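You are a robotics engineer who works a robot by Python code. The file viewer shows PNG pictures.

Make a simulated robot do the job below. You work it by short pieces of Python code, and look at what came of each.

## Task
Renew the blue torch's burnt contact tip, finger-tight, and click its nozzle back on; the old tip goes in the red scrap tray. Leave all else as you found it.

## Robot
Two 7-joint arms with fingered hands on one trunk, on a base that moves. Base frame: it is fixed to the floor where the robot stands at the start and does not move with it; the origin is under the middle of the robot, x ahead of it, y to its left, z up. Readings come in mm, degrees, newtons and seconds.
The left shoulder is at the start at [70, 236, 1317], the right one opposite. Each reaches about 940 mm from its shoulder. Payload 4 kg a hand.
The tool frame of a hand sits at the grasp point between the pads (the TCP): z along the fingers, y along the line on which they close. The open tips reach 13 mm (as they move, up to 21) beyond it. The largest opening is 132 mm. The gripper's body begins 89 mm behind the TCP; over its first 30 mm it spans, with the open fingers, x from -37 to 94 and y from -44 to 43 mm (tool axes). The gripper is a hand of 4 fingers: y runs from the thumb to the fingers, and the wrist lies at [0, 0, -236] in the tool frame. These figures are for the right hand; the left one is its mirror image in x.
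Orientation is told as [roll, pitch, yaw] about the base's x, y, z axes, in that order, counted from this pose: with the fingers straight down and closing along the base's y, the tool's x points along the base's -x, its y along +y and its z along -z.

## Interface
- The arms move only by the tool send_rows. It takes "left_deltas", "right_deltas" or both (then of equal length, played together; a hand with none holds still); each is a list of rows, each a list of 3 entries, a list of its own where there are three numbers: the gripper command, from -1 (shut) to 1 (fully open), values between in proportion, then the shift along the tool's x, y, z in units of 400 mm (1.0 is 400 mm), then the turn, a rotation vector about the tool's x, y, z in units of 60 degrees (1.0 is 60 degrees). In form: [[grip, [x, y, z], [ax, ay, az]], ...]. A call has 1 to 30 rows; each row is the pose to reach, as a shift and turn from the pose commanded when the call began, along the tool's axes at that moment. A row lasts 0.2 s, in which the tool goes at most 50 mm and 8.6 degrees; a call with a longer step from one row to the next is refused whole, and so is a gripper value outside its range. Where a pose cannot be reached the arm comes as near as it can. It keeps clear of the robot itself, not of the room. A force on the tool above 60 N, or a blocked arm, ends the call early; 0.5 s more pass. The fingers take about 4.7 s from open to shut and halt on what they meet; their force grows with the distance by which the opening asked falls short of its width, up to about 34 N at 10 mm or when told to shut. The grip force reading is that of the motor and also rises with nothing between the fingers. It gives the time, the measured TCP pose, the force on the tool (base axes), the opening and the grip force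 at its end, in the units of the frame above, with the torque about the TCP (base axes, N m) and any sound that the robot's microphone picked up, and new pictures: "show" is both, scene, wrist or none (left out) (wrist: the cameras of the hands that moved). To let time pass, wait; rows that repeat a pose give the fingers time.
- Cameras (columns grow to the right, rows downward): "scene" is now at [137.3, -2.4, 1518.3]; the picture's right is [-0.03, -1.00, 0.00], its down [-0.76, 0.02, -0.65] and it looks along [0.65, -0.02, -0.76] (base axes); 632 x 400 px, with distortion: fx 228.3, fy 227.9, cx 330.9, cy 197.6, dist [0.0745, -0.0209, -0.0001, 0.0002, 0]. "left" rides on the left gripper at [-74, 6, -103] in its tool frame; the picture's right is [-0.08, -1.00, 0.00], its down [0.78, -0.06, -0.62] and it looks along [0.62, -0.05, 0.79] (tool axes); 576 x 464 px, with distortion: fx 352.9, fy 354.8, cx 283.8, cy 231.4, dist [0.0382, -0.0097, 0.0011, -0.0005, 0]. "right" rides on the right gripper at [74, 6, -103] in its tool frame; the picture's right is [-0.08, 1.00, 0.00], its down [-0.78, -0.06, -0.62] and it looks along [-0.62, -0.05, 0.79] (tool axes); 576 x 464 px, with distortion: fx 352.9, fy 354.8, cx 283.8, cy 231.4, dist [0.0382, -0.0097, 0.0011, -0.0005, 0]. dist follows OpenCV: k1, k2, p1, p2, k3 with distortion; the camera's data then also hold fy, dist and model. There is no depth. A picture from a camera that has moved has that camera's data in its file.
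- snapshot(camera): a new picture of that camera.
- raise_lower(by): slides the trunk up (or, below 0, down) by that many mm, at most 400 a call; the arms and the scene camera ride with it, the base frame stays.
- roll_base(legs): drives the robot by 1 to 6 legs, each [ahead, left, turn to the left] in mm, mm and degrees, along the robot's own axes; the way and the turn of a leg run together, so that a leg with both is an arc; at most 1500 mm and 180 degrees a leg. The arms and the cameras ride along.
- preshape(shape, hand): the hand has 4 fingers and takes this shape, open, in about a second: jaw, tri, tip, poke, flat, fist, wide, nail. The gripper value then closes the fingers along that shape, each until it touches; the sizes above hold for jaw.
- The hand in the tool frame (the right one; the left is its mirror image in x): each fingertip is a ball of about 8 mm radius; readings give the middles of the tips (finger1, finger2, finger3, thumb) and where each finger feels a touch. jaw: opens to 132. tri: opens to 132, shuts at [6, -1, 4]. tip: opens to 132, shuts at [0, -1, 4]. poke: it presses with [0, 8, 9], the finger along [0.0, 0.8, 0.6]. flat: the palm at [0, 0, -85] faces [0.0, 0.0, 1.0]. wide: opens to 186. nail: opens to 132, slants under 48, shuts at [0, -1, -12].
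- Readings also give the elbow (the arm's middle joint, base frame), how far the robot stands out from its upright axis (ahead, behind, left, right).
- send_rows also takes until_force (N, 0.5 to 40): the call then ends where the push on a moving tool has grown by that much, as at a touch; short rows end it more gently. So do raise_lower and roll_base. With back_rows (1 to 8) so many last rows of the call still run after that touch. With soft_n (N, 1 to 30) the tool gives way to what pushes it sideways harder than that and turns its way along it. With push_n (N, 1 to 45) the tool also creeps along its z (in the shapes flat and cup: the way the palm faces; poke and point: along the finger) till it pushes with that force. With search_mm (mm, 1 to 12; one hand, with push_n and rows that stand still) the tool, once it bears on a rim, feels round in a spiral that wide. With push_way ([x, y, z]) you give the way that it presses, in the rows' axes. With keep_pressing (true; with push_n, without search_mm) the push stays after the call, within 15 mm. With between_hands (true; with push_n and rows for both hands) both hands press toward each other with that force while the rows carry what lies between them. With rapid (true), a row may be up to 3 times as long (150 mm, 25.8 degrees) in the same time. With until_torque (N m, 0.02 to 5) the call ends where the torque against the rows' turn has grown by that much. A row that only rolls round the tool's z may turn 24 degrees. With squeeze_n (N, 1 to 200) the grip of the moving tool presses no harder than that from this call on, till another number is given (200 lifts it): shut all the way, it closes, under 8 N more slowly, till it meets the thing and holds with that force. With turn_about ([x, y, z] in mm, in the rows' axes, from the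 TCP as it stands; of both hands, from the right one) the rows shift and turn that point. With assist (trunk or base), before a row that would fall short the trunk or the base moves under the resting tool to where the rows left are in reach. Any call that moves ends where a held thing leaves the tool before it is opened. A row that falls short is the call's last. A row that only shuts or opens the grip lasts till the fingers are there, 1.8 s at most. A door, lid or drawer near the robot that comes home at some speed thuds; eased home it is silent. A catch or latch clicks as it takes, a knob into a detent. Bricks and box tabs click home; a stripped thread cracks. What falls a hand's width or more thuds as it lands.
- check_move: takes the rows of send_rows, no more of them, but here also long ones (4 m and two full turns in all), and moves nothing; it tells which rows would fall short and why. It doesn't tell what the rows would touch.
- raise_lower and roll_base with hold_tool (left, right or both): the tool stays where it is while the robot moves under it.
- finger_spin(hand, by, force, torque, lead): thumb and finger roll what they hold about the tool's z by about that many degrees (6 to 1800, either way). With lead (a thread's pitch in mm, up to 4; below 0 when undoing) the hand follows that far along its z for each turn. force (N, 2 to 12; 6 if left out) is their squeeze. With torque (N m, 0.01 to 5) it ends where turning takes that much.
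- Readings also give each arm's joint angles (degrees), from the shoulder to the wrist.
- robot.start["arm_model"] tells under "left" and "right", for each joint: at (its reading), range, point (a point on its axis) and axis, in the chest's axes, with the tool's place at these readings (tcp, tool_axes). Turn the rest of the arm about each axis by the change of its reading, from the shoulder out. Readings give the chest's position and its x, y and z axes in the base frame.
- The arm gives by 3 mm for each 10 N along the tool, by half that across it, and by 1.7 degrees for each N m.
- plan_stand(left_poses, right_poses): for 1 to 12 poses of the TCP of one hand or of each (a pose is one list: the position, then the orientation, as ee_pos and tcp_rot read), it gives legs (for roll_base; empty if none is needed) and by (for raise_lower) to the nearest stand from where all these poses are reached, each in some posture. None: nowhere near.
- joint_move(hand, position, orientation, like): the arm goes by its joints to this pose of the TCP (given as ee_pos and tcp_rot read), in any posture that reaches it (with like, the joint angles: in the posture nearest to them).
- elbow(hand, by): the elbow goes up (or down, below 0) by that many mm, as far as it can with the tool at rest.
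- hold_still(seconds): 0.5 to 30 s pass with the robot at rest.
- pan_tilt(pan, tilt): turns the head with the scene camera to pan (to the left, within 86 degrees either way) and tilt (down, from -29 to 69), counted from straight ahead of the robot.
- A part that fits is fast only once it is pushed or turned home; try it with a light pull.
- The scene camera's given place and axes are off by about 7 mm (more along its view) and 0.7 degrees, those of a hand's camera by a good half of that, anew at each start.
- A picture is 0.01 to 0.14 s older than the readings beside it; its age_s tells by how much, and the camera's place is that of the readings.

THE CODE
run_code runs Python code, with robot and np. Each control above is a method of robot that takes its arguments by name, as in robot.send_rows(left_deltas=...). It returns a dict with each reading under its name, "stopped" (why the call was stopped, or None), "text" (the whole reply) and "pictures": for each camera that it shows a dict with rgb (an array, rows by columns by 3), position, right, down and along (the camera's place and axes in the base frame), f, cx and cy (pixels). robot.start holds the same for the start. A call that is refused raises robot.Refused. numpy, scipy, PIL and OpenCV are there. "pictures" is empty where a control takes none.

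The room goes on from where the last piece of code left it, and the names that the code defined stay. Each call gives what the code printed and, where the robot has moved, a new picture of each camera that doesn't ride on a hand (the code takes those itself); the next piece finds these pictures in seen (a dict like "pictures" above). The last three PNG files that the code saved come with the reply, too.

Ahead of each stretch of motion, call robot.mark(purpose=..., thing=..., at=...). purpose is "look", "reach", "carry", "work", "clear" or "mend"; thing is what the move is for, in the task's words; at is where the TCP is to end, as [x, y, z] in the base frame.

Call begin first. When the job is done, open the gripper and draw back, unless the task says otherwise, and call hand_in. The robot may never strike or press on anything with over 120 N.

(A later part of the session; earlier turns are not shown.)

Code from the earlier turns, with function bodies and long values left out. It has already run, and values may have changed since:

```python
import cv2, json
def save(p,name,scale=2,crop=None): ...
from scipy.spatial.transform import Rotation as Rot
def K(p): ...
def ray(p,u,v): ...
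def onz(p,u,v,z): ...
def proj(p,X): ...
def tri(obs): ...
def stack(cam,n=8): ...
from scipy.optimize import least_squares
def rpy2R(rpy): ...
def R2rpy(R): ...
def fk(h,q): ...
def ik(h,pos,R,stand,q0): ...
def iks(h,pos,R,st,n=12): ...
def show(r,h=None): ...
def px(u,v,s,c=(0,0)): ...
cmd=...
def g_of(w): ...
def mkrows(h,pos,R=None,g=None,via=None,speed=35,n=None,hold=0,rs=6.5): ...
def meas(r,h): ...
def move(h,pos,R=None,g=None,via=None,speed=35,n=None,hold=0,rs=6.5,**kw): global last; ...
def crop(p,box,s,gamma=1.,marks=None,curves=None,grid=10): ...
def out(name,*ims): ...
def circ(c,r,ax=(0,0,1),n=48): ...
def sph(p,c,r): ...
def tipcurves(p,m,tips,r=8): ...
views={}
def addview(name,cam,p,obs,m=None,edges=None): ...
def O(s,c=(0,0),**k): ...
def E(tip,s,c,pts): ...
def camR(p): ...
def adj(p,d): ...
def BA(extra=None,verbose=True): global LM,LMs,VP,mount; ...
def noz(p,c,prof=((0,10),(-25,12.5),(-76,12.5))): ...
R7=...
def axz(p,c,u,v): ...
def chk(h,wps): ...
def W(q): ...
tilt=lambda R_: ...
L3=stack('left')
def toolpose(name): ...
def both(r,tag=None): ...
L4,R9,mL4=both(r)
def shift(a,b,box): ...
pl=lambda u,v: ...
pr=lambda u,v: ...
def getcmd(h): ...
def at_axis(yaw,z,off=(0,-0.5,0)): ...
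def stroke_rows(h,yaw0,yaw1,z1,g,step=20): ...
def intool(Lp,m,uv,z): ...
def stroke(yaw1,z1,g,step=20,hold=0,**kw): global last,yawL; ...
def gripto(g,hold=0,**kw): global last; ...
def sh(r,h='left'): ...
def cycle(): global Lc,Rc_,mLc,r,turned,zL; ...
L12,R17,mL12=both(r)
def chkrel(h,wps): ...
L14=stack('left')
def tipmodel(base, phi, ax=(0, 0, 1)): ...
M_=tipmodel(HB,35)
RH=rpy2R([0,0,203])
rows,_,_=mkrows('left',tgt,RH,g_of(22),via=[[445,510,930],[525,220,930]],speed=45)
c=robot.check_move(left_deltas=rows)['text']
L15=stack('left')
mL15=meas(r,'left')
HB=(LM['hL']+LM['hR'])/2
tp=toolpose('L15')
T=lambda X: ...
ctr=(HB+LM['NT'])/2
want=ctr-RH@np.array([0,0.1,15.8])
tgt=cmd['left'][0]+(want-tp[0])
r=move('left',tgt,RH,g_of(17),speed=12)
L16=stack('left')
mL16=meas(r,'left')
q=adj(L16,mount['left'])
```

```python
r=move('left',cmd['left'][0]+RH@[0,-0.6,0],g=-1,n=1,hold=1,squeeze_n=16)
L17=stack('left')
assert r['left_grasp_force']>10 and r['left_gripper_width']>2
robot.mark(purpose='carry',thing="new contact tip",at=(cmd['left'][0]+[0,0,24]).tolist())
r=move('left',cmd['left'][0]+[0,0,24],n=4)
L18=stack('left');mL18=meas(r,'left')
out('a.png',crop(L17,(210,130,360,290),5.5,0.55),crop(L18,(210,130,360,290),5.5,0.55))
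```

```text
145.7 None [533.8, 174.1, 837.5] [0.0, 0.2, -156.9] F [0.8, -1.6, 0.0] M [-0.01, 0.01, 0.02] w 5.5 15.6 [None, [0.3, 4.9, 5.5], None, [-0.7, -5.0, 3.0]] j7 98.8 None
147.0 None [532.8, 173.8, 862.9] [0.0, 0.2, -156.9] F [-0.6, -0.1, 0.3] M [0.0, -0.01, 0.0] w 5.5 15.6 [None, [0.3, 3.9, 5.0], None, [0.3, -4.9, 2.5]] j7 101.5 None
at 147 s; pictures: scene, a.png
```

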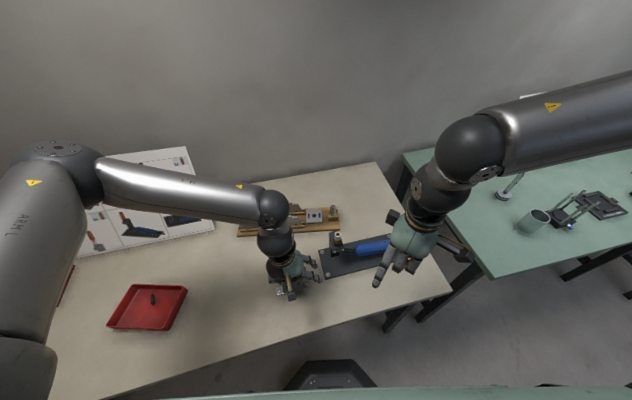

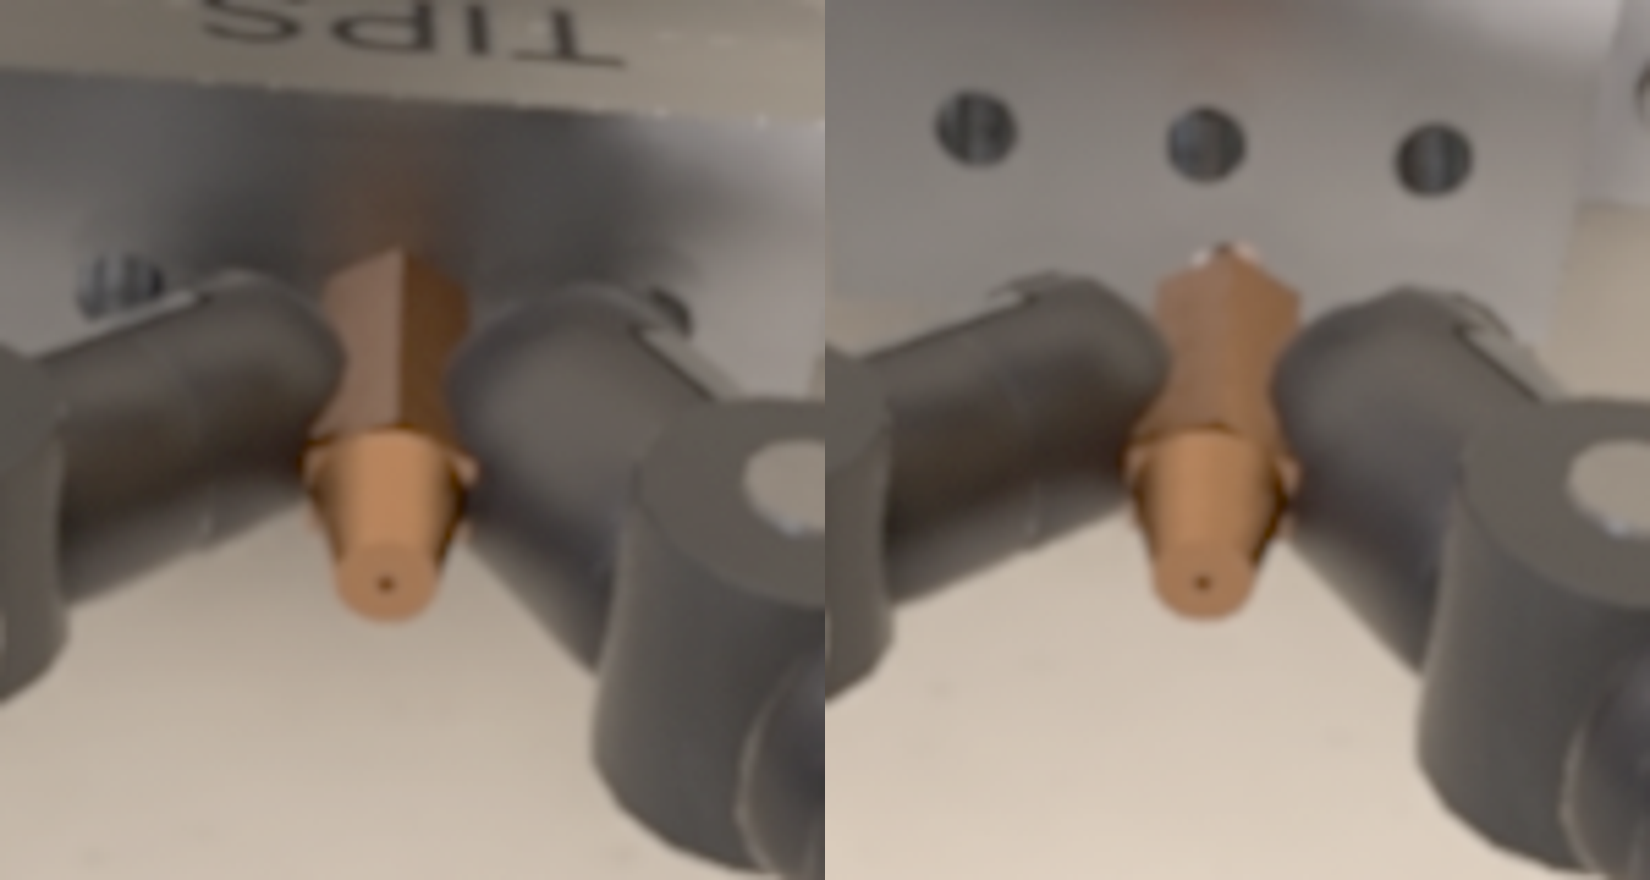

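```python
R_=rpy2R([0,0,233])
tgt=np.array([629.1,52.2,1018])
via=[[533,175,1020],[545,160,1065]]
rows,_,_=mkrows('left',tgt,R_,via=via,speed=40)
c=robot.check_move(left_deltas=rows)['text'];print(c);assert 'every row' in c
p0,Rr=cmd['left']
for w in rows:
    p=p0+Rr@np.array(w[1])*400;Rw=Rr@Rot.from_rotvec(np.radians(np.array(w[2])*60)).as_matrix()
    print(p.round(),[(round(np.linalg.norm((p+Rw@t-LM['D'])[:2])),round((p+Rw@t)[2])) for t in ([-23,82,12],[23,82,12],[0,0,24])])
robot.mark(purpose='carry',thing="new contact tip",at=tgt.tolist())
r=move('left',tgt,R_,via=via,speed=40);yawL=233
L19,R18,mL19=both(r)
out('b.png',crop(R18,(265,330,320,430),12,0.6),crop(L19,(255,140,310,250),11,0.6))
out('c.png',crop(L19,(0,0,576,464),2.5,0.7))
```

```text
every row is in reach
left fingertips at the last pose, as now bent (base frame): [[680.0, -15.0, 1015.0], [637.0, 46.0, 1013.0], [705.0, 23.0, 1014.0], [620.0, 59.0, 1015.0]]
[532. 175. 881.] [(92, 869), (72, 869), (157, 857)]
[533. 175. 907.] [(89, 895), (72, 895), (156, 883)]
[534. 173. 938.] [(83, 926), (71, 926), (154, 914)]
[537. 169. 973.] [(74, 961), (68, 961), (149, 949)]
[ 545.  159. 1007.] [(59, 995), (59, 995), (136, 983)]
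[ 562.  138. 1031.] [(31, 1019), (40, 1019), (109, 1007)]
[ 583.  111. 1035.] [(16, 1023), (33, 1023), (75, 1011)]
[ 602.   86. 1031.] [(42, 1019), (50, 1019), (44, 1007)]
[ 618.   66. 1024.] [(67, 1012), (70, 1012), (18, 1000)]
[ 629.   52. 1018.] [(85, 1006), (85, 1006), (0, 994)]
150.0 None [629.9, 52.2, 1016.9] [0.0, 0.0, -127.0] F [0.4, 0.2, -0.4] M [-0.02, 0.02, -0.01] w 5.6 16.7 [None, [-0.4, 3.7, 4.7], None, [0.0, -4.9, 2.3]] j7 138.2 None
at 150 s; pictures: scene, a.png, b.png, c.png
```

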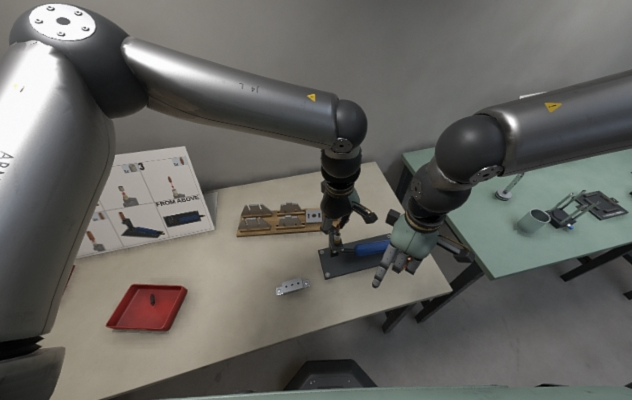

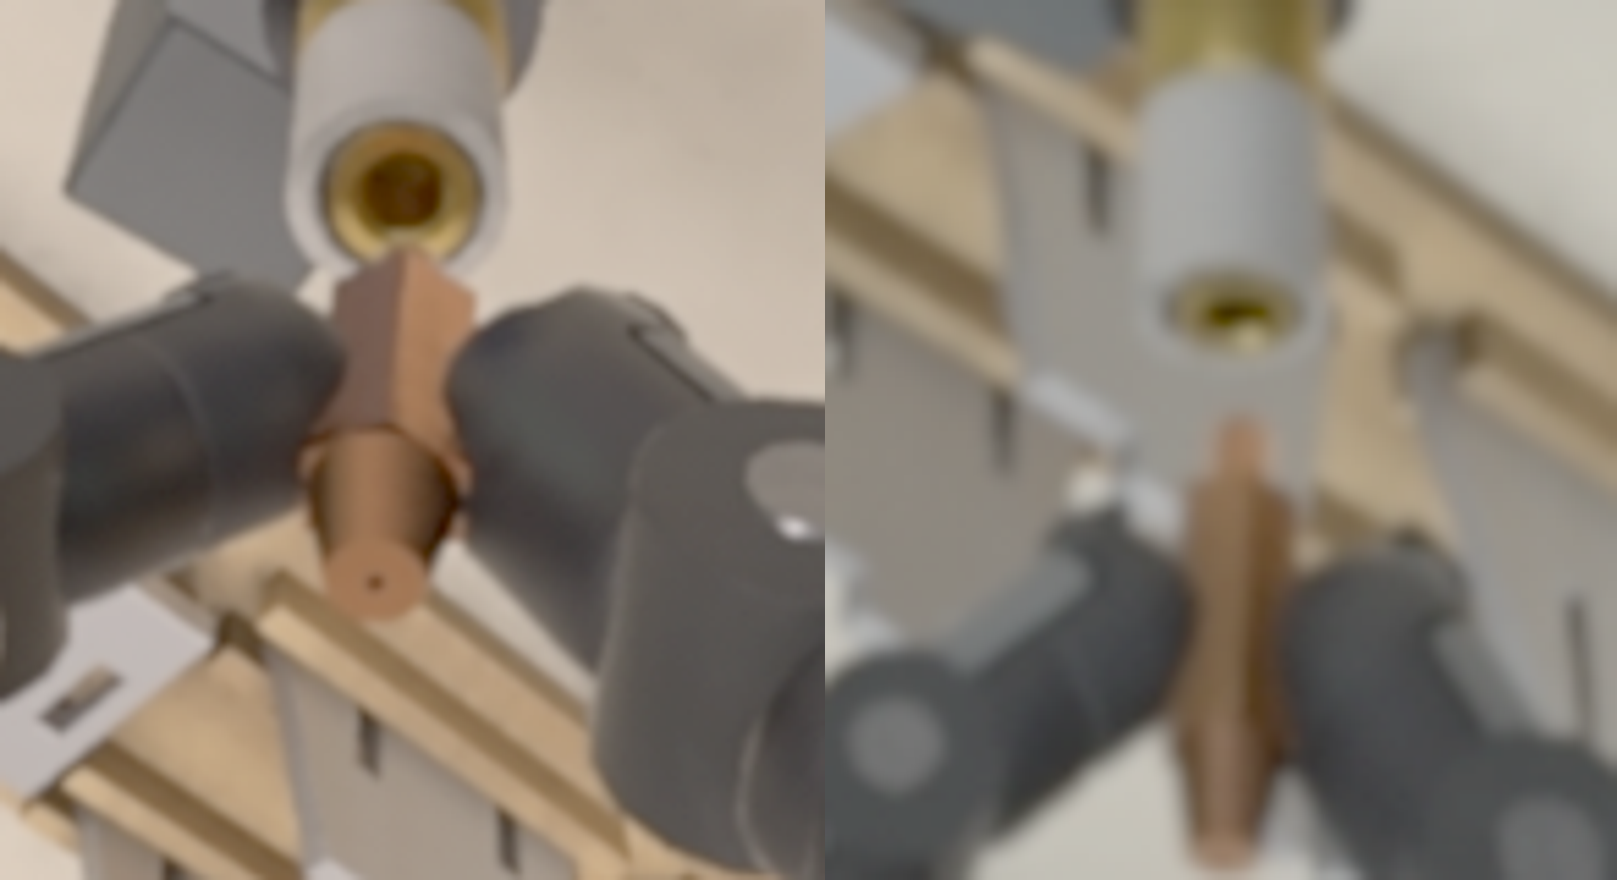

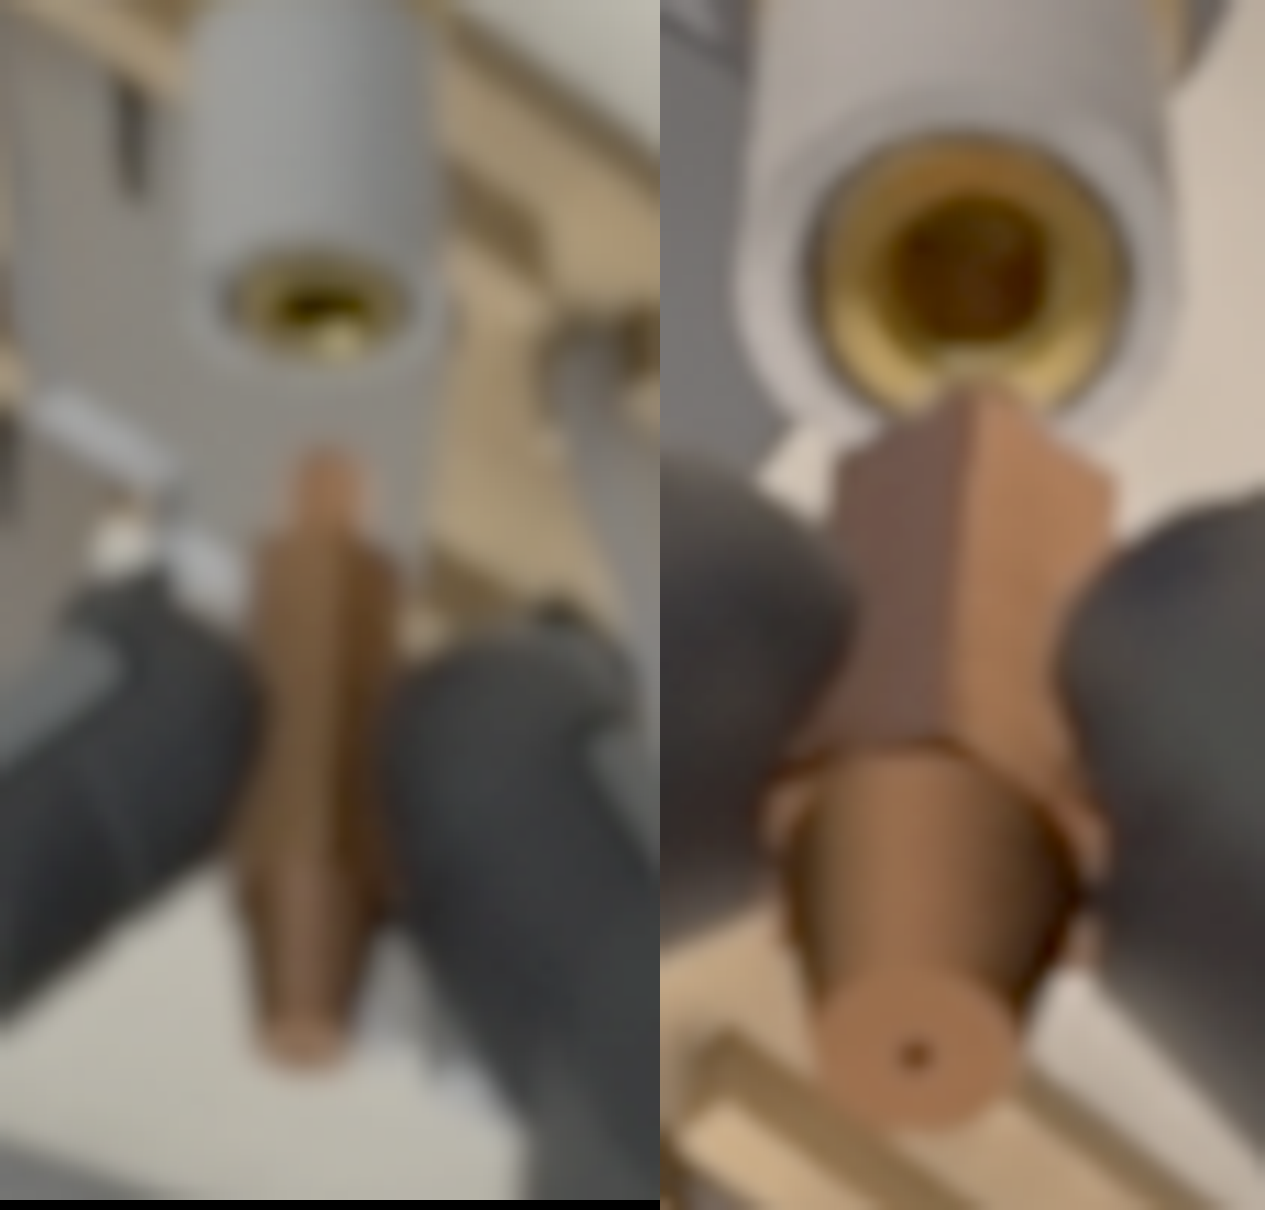

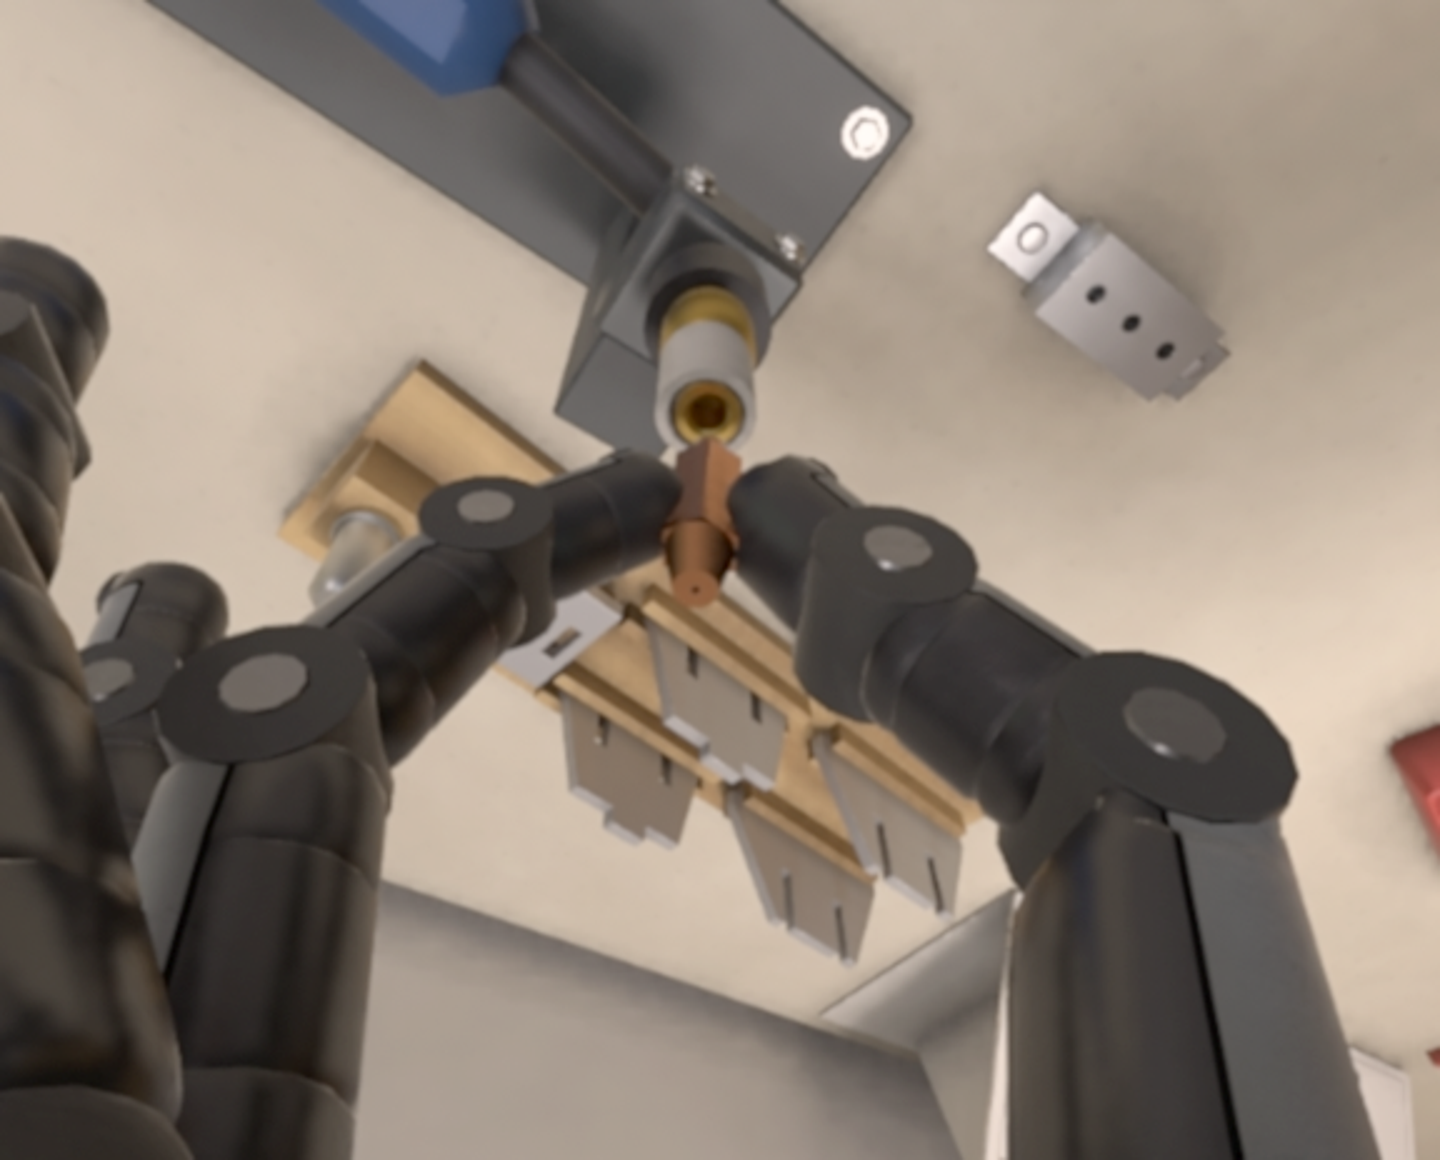

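```python
addview('L19','left',L19,{**O(2.5,LF=(865,133),HR=(1032,238),hR=(1096,293),hL=(1165,351),CS1=(699,181),CS2=(791,248),BFR=(421,362)),**O(11,(255,140),D=(308,283))},mL19)
def addR(name,Rp,Duv):
    obs={}
    for k in ('RF','RB','PIN','SQ'):
        uv=views['R7']['obs'][k];u_,v_=int(uv[0]),int(uv[1])
        try:
            d=shift(R7,Rp,(u_-9,v_-9,u_+9,v_+9))
            if np.linalg.norm(d)<2.5: obs[k]=tuple(np.array(uv)+d)
        except cv2.error: pass
    obs['D']=Duv;addview(name,'right',Rp,obs);print(obs.keys())
addR('R18',R18,px(316,303,12,(265,330)))
BA(verbose=False);print(LM['D'],mount['left'])
def tp_pts(x,dims):
    rc,h1,h2,sl=dims;c=lambda a:np.array([-np.cos(np.radians(a)),np.sin(np.radians(a)),0])*rc
    P_=np.array([c(0),c(60),c(-60),c(0)-[0,0,h1],c(60)-[0,0,h1],c(-60)-[0,0,h1],[0,0,-h2],[0,0,sl]])
    return P_@Rot.from_rotvec(np.radians(x[3:6])).as_matrix().T+x[:3]
# sizes from the upright tip in the holder
tp15=toolpose('L15');o15=np.array([px(u,v,9,(220,100)) for u,v in[(590,302),(480,355),(688,368),(587,494),(470,550),(697,563),(582,702)]])
HB=(LM['hL']+LM['hR'])/2;hb=tp15[1].T@(HB-tp15[0])
s=least_squares(lambda x:np.r_[(proj(VP['L15'],tp_pts(np.r_[x[0],x[1],hb[2],0,0,x[2]],[*x[3:6],7])[:7]@tp15[1].T+tp15[0])-o15).ravel(),(x[:2]-hb[:2])],[0,0,0,5.75,18,27]);print(hb,s.x,s.fun)
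dims=[*s.x[3:6],7]
tp=toolpose('L19');o19=np.array([px(u,v,11,(255,140)) for u,v in[(320,388),(175,462),(457,485),(288,738),(108,802),(447,830),(255,1055)]])
oR=np.array([px(304,1043,12,(265,330)),px(327,458,12,(265,330))])
def ff(x):
    Pw=tp_pts(x,[*dims[:3],x[6]])@tp[1].T+tp[0]
    return np.r_[(proj(VP['L19'],Pw[:7])-o19).ravel(),(proj(VP['R18'],Pw[6:])-oR).ravel()]
s=least_squares(ff,[0,0,16,0,0,0,7]);xt=s.x;print(xt,s.fun)
Pw=tp_pts(xt,[*dims[:3],xt[6]])@tp[1].T+tp[0];print('top',Pw[6]-LM['D'],'end',Pw[7]-LM['D'],'tcp',tp[0],R2rpy(tp[1]))
```

```text
dict_keys(['RF', 'RB', 'PIN', 'SQ', 'D'])
[629.39  52.22 984.  ] [ 1.08  1.8   6.04 -0.12  0.28  0.25]
[-1.55 -0.86 48.38] [-1.4  -0.85 -0.61  5.85 20.49 28.12] [-0.39  0.14 -0.08 -0.07 -0.3  -0.11  0.32  0.08  0.05 -0.08  0.32 -0.03
  0.   -0.    0.14  0.01]
[ 0.87 -1.17 15.34  3.33 -0.15 -0.78  7.05] [ 0.12  0.6  -0.58 -0.37  0.56 -0.23 -0.3  -0.09  0.33  0.15 -0.05  0.14
  0.2  -0.23 -0.4   0.07 -0.16 -0.01]
top [ 1.97  0.04 45.  ] end [0.25 1.18 9.88] tcp [ 630.41   51.78 1016.26] [  -0.04   -0.03 -126.99]
at 150 s; pictures: none, as the robot has not moved
```

```python
Pt=tp_pts(xt,[*dims[:3],xt[6]]);endT=Pt[7];axT=(Pt[7]-Pt[6]);axT/=np.linalg.norm(axT)
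dR=Rot.align_vectors([[0,0,-1]],[tp[1]@axT])[0].as_matrix()
Rw=dR@tp[1];want=LM['D']+[0,0,1.5]-Rw@endT
tgt=cmd['left'][0]+want-tp[0];print(want-tp[0],R2rpy(Rw))
robot.mark(purpose='carry',thing="new contact tip",at=want.tolist())
r=move('left',tgt,dR@cmd['left'][1],n=4)
L20,R19,mL20=both(r)
out('b.png',crop(R19,(265,330,320,430),12,0.6),crop(L20,(255,140,310,250),11,0.6))
```

```text
[-1.35 -0.45 -8.33] [   3.33    0.17 -126.99]
151.1 None [629.2, 50.9, 1008.8] [3.1, 0.1, -127.1] F [-0.1, -0.1, -0.4] M [-0.03, 0.01, 0.0] w 5.6 16.1 [None, [-0.1, 3.9, 4.6], None, [-0.4, -4.6, 3.7]] j7 139.9 None
at 151 s; pictures: scene, a.png, b.png
```

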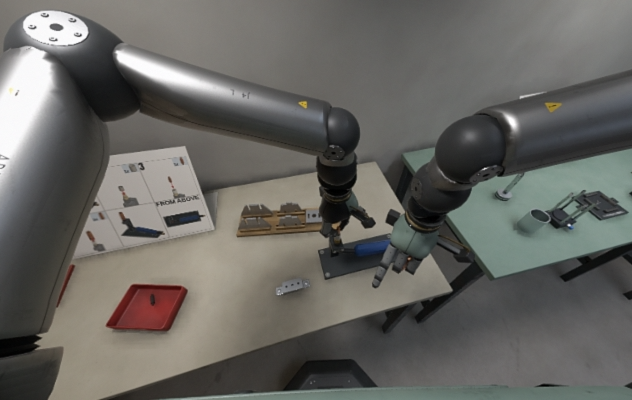

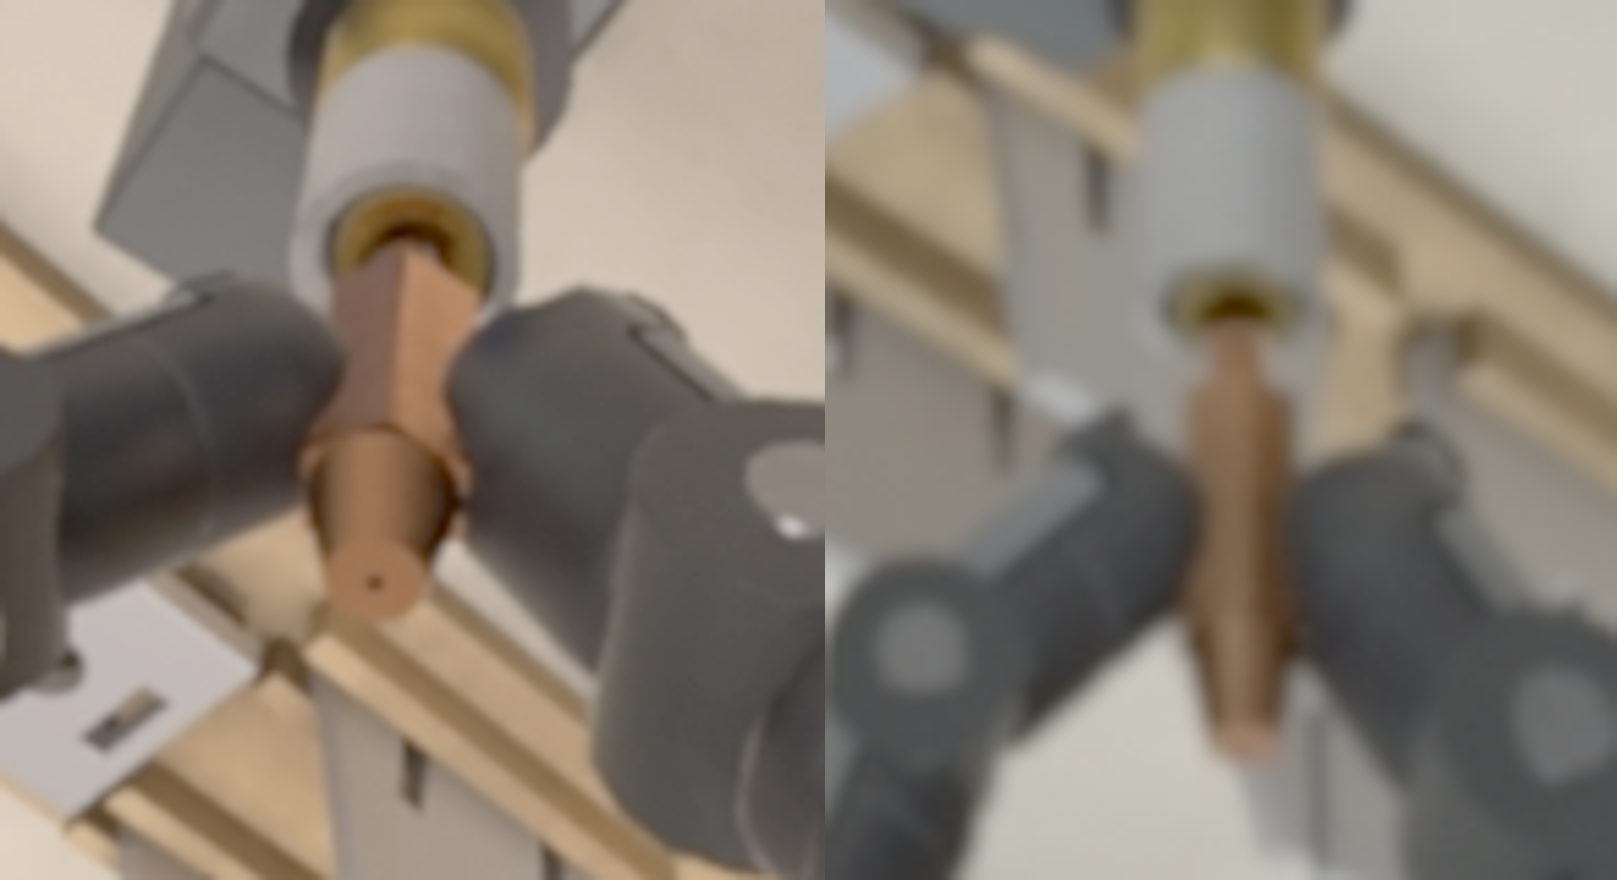

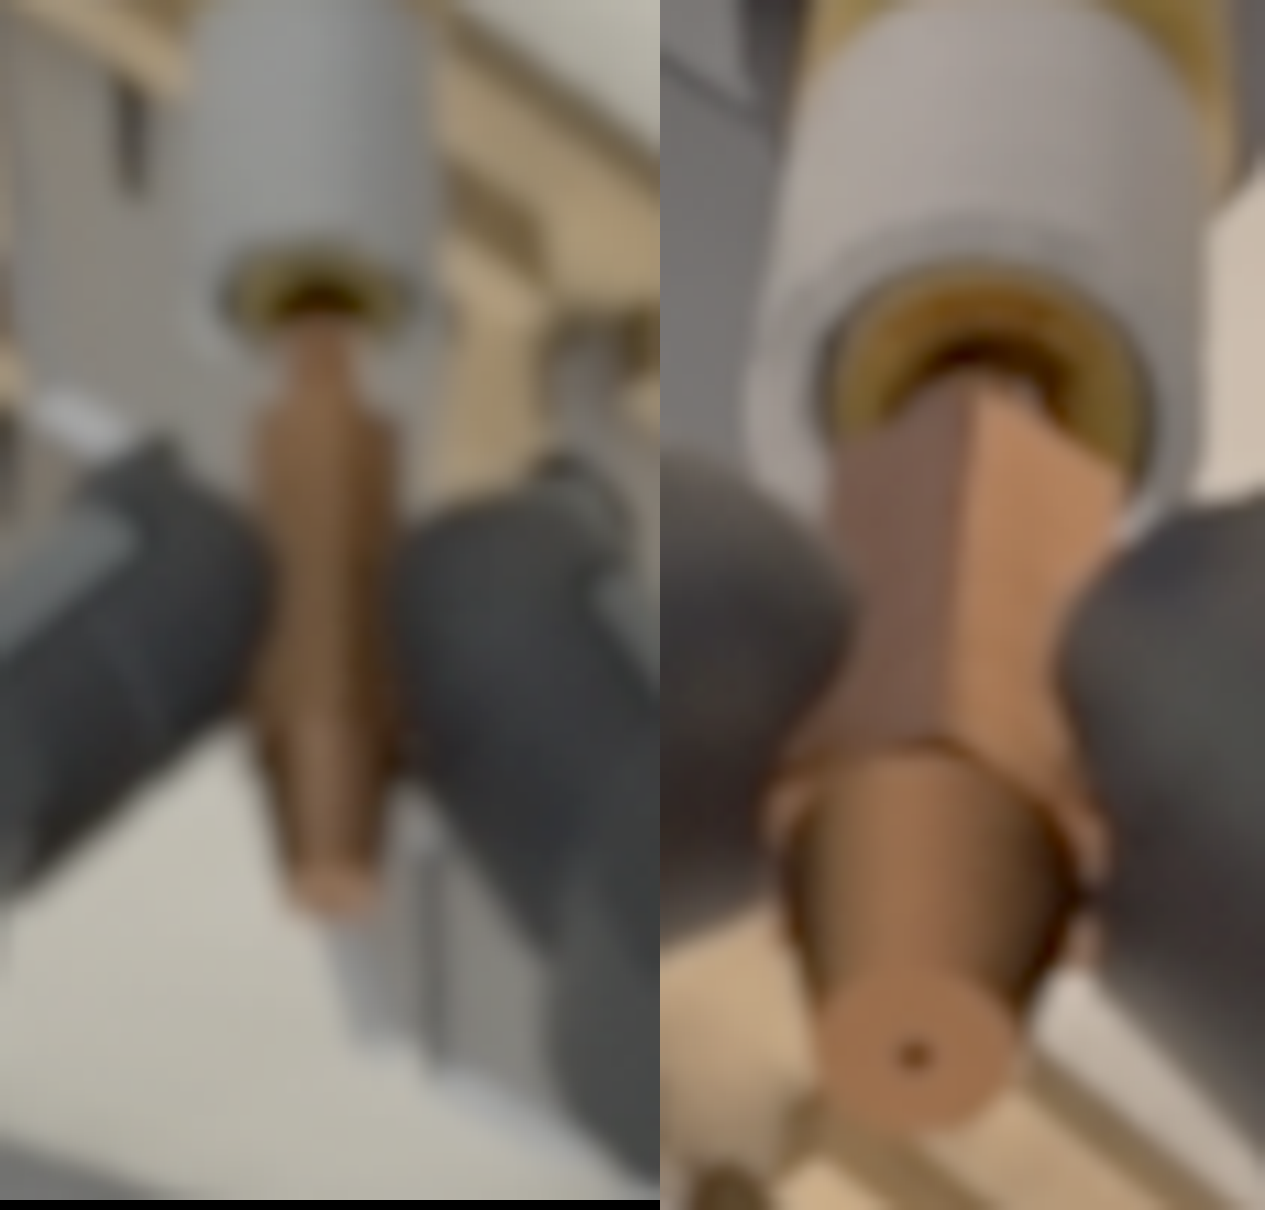

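```python
cIn=cmd['left']
robot.mark(purpose='carry',thing="new contact tip",at=(want-[0,0,5.2]).tolist())
r=move('left',cIn[0]-[0,0,5.2],n=5,hold=2,until_force=6)
L21,R20,mL21=both(r)
out('b.png',crop(R19,(265,330,320,430),12,0.6),crop(R20,(265,330,320,430),12,0.6))
```

```text
152.7 None [629.6, 51.3, 1005.5] [3.1, 0.1, -127.1] F [0.8, 0.55, -0.43] M [0.04, 0.05, 0.01] w 5.6 16.0 [None, [0.2, 3.3, 4.9], None, [0.4, -4.7, 3.2]] j7 139.9 None
at 153 s; pictures: scene, a.png, b.png
```

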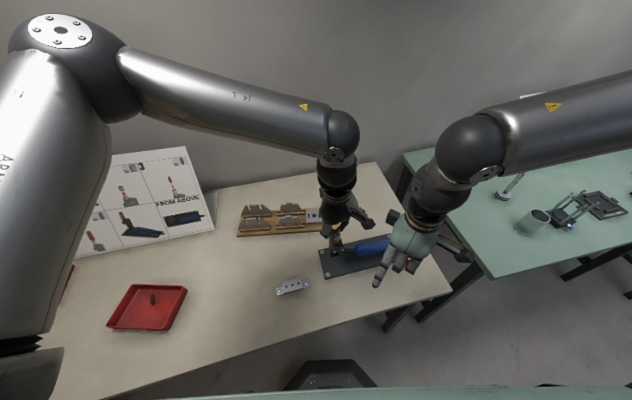

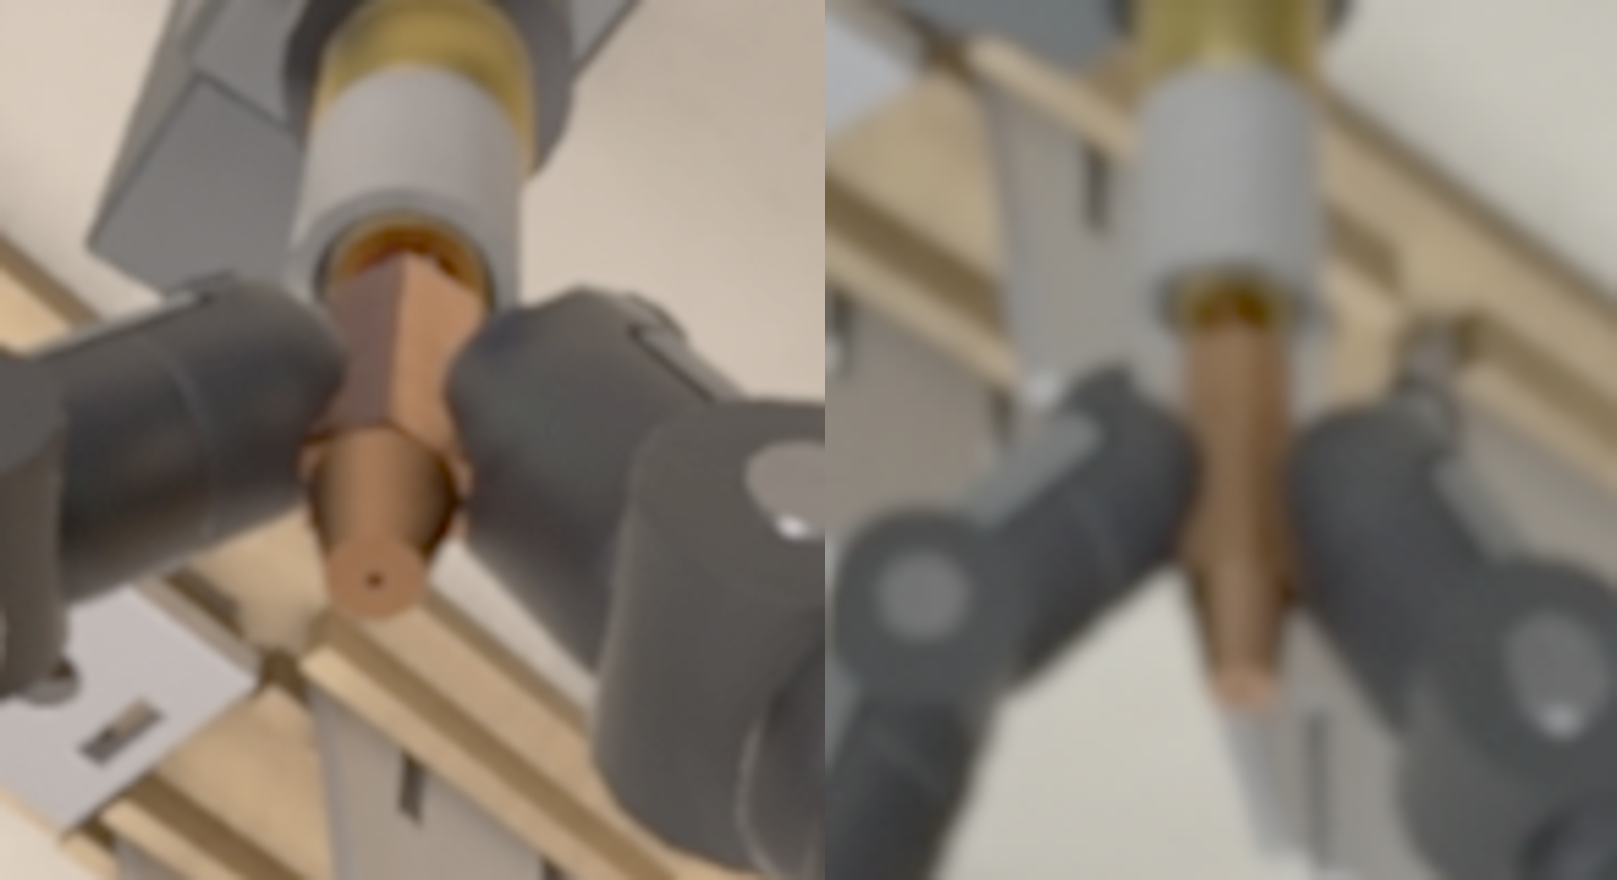

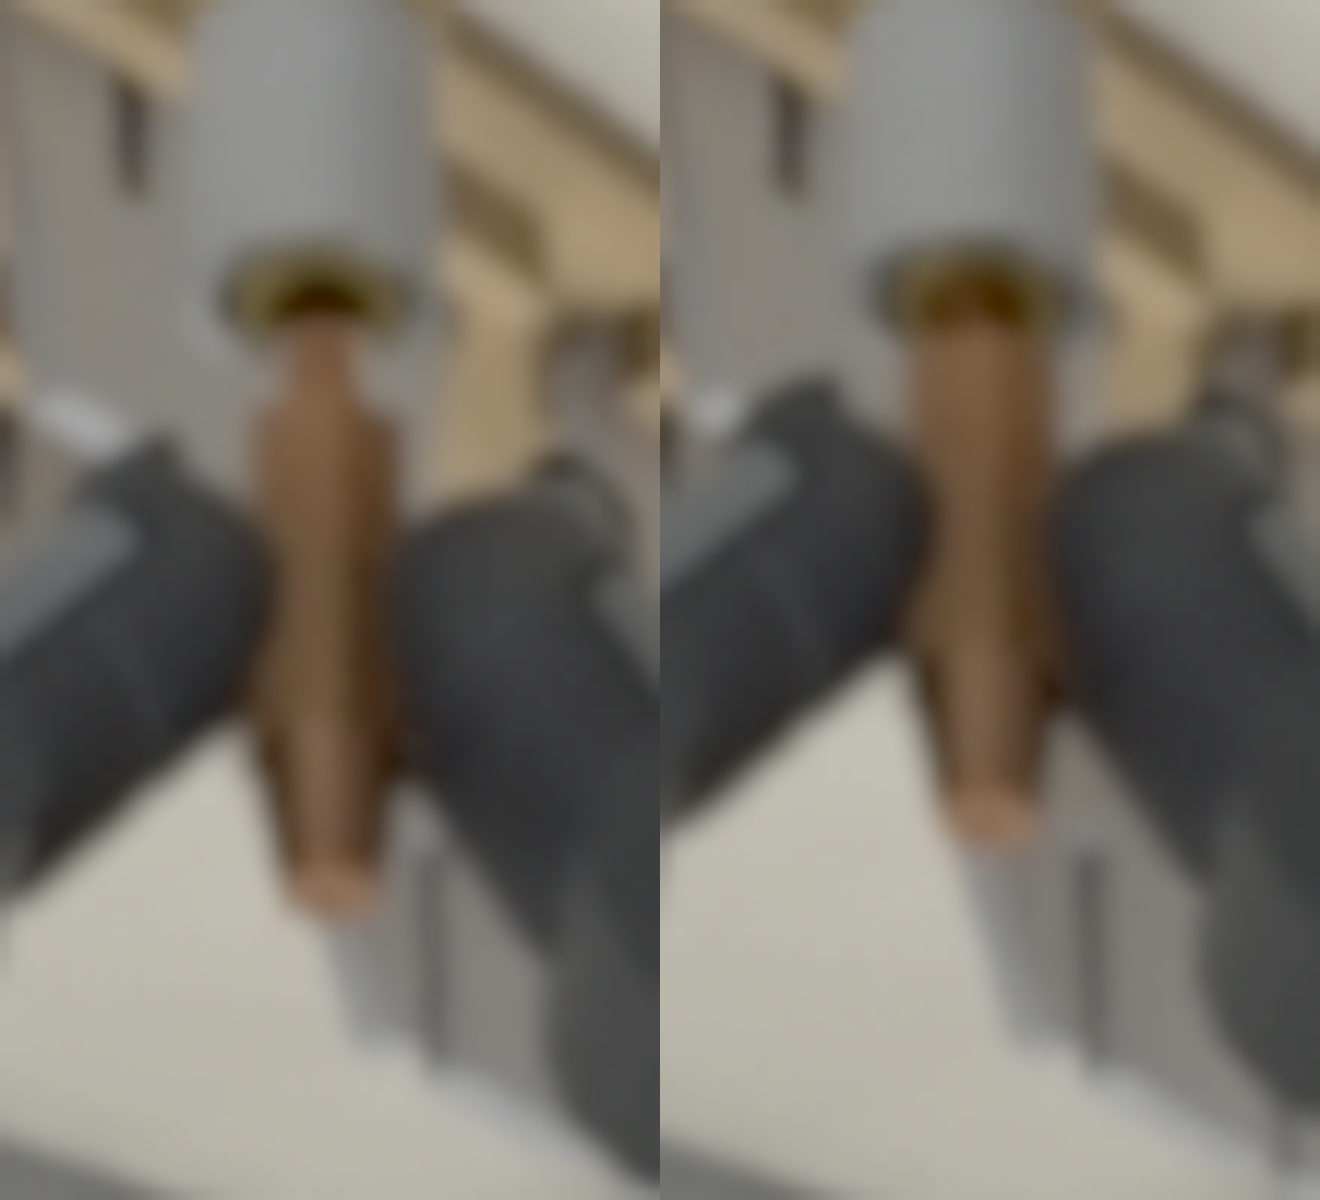

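```python
robot.mark(purpose='work',thing="new contact tip",at=(want-[0,0,7.4]).tolist())
r=move('left',cmd['left'][0]+[0.2,0.1,-2.2],n=2,hold=2)
L22,R21,mL22=both(r)
def spin_rows(deg,dz,pT,g,step):
    # turn clockwise (deg>0) about the upright line through the tool point pT
    p0,Rr=cmd['left'];n=int(np.ceil(abs(deg)/step*1.15));c=p0+Rr@pT;a=Rr.T@[0,0,-1];rows=[]
    for i in range(1,n+1):
        s=i/n;s=0.7*s+0.3*(3*s*s-2*s**3)
        R_=Rot.from_euler('z',-deg*s,degrees=True).as_matrix()@Rr;p=c+[0,0,dz*s]-R_@pT
        rows.append([g,(Rr.T@(p-p0)/400).tolist(),(a*deg*s/60).tolist()])
    return rows,(p,R_)
print(R2rpy(cmd['left'][1]))
```

```text
153.6 None [627.9, 50.7, 1002.7] [3.1, 0.1, -127.1] F [-0.38, 1.81, 3.35] M [0.01, 0.01, 0.0] w 6.0 16.3 [None, [-0.5, 4.0, 4.8], None, [0.1, -5.3, 2.6]] j7 139.8 None
[   3.36    0.2  -126.99]
at 154 s; pictures: scene, a.png
```

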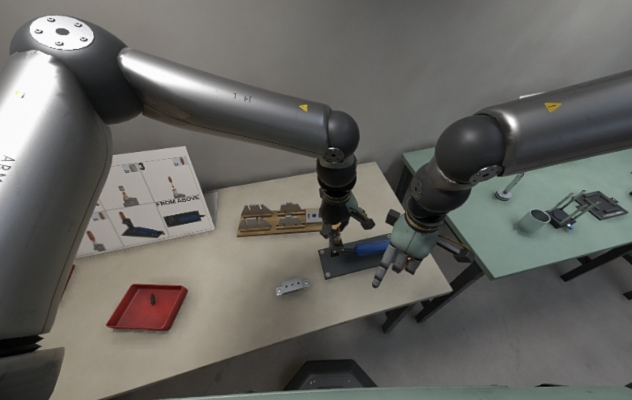

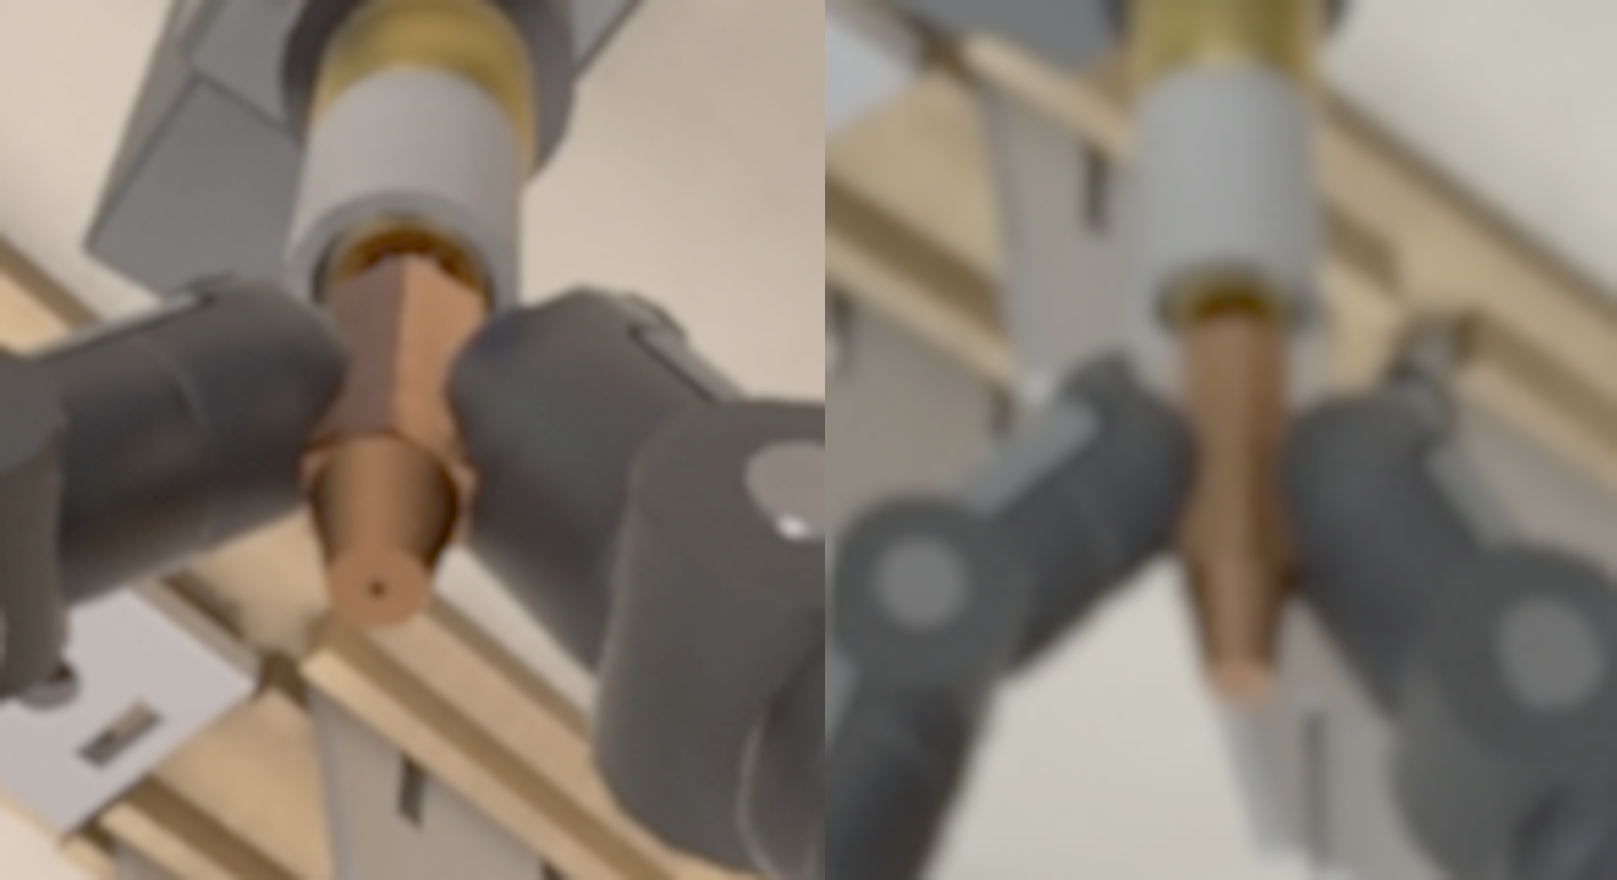

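```python
rows,c=spin_rows(300,-0.83,np.array([0.7,-0.5,4]),-1,13)
try:
    t=robot.check_move(left_deltas=rows)['text'];print(t);assert 'every row' in t
    r=robot.send_rows(left_deltas=rows+[rows[-1]]*2,until_torque=0.13);last=r;sh(r)
    cmd['left']=c if not r['stopped'] else meas(r,'left');yawL=-67
    L23,R22,mL23=both(r)
except robot.Refused as e: print(e)
```

```text
every row is in reach
left fingertips at the last pose, as now bent (base frame): [[712.0, 61.0, 1003.0], [638.0, 55.0, 997.0], [691.0, 102.0, 1002.0], [618.0, 47.0, 998.0]]
159.5 None [629.3, 52.0, 1003.6] [3.4, 0.3, -67.0] F [0.23, 0.86, 4.03] M [-0.02, -0.04, 0.0] w 6.2 15.7 [None, [0.3, 5.0, 5.4], None, [0.2, -4.2, 2.5]] j7 -147.8 None
at 160 s; pictures: scene, a.png
```

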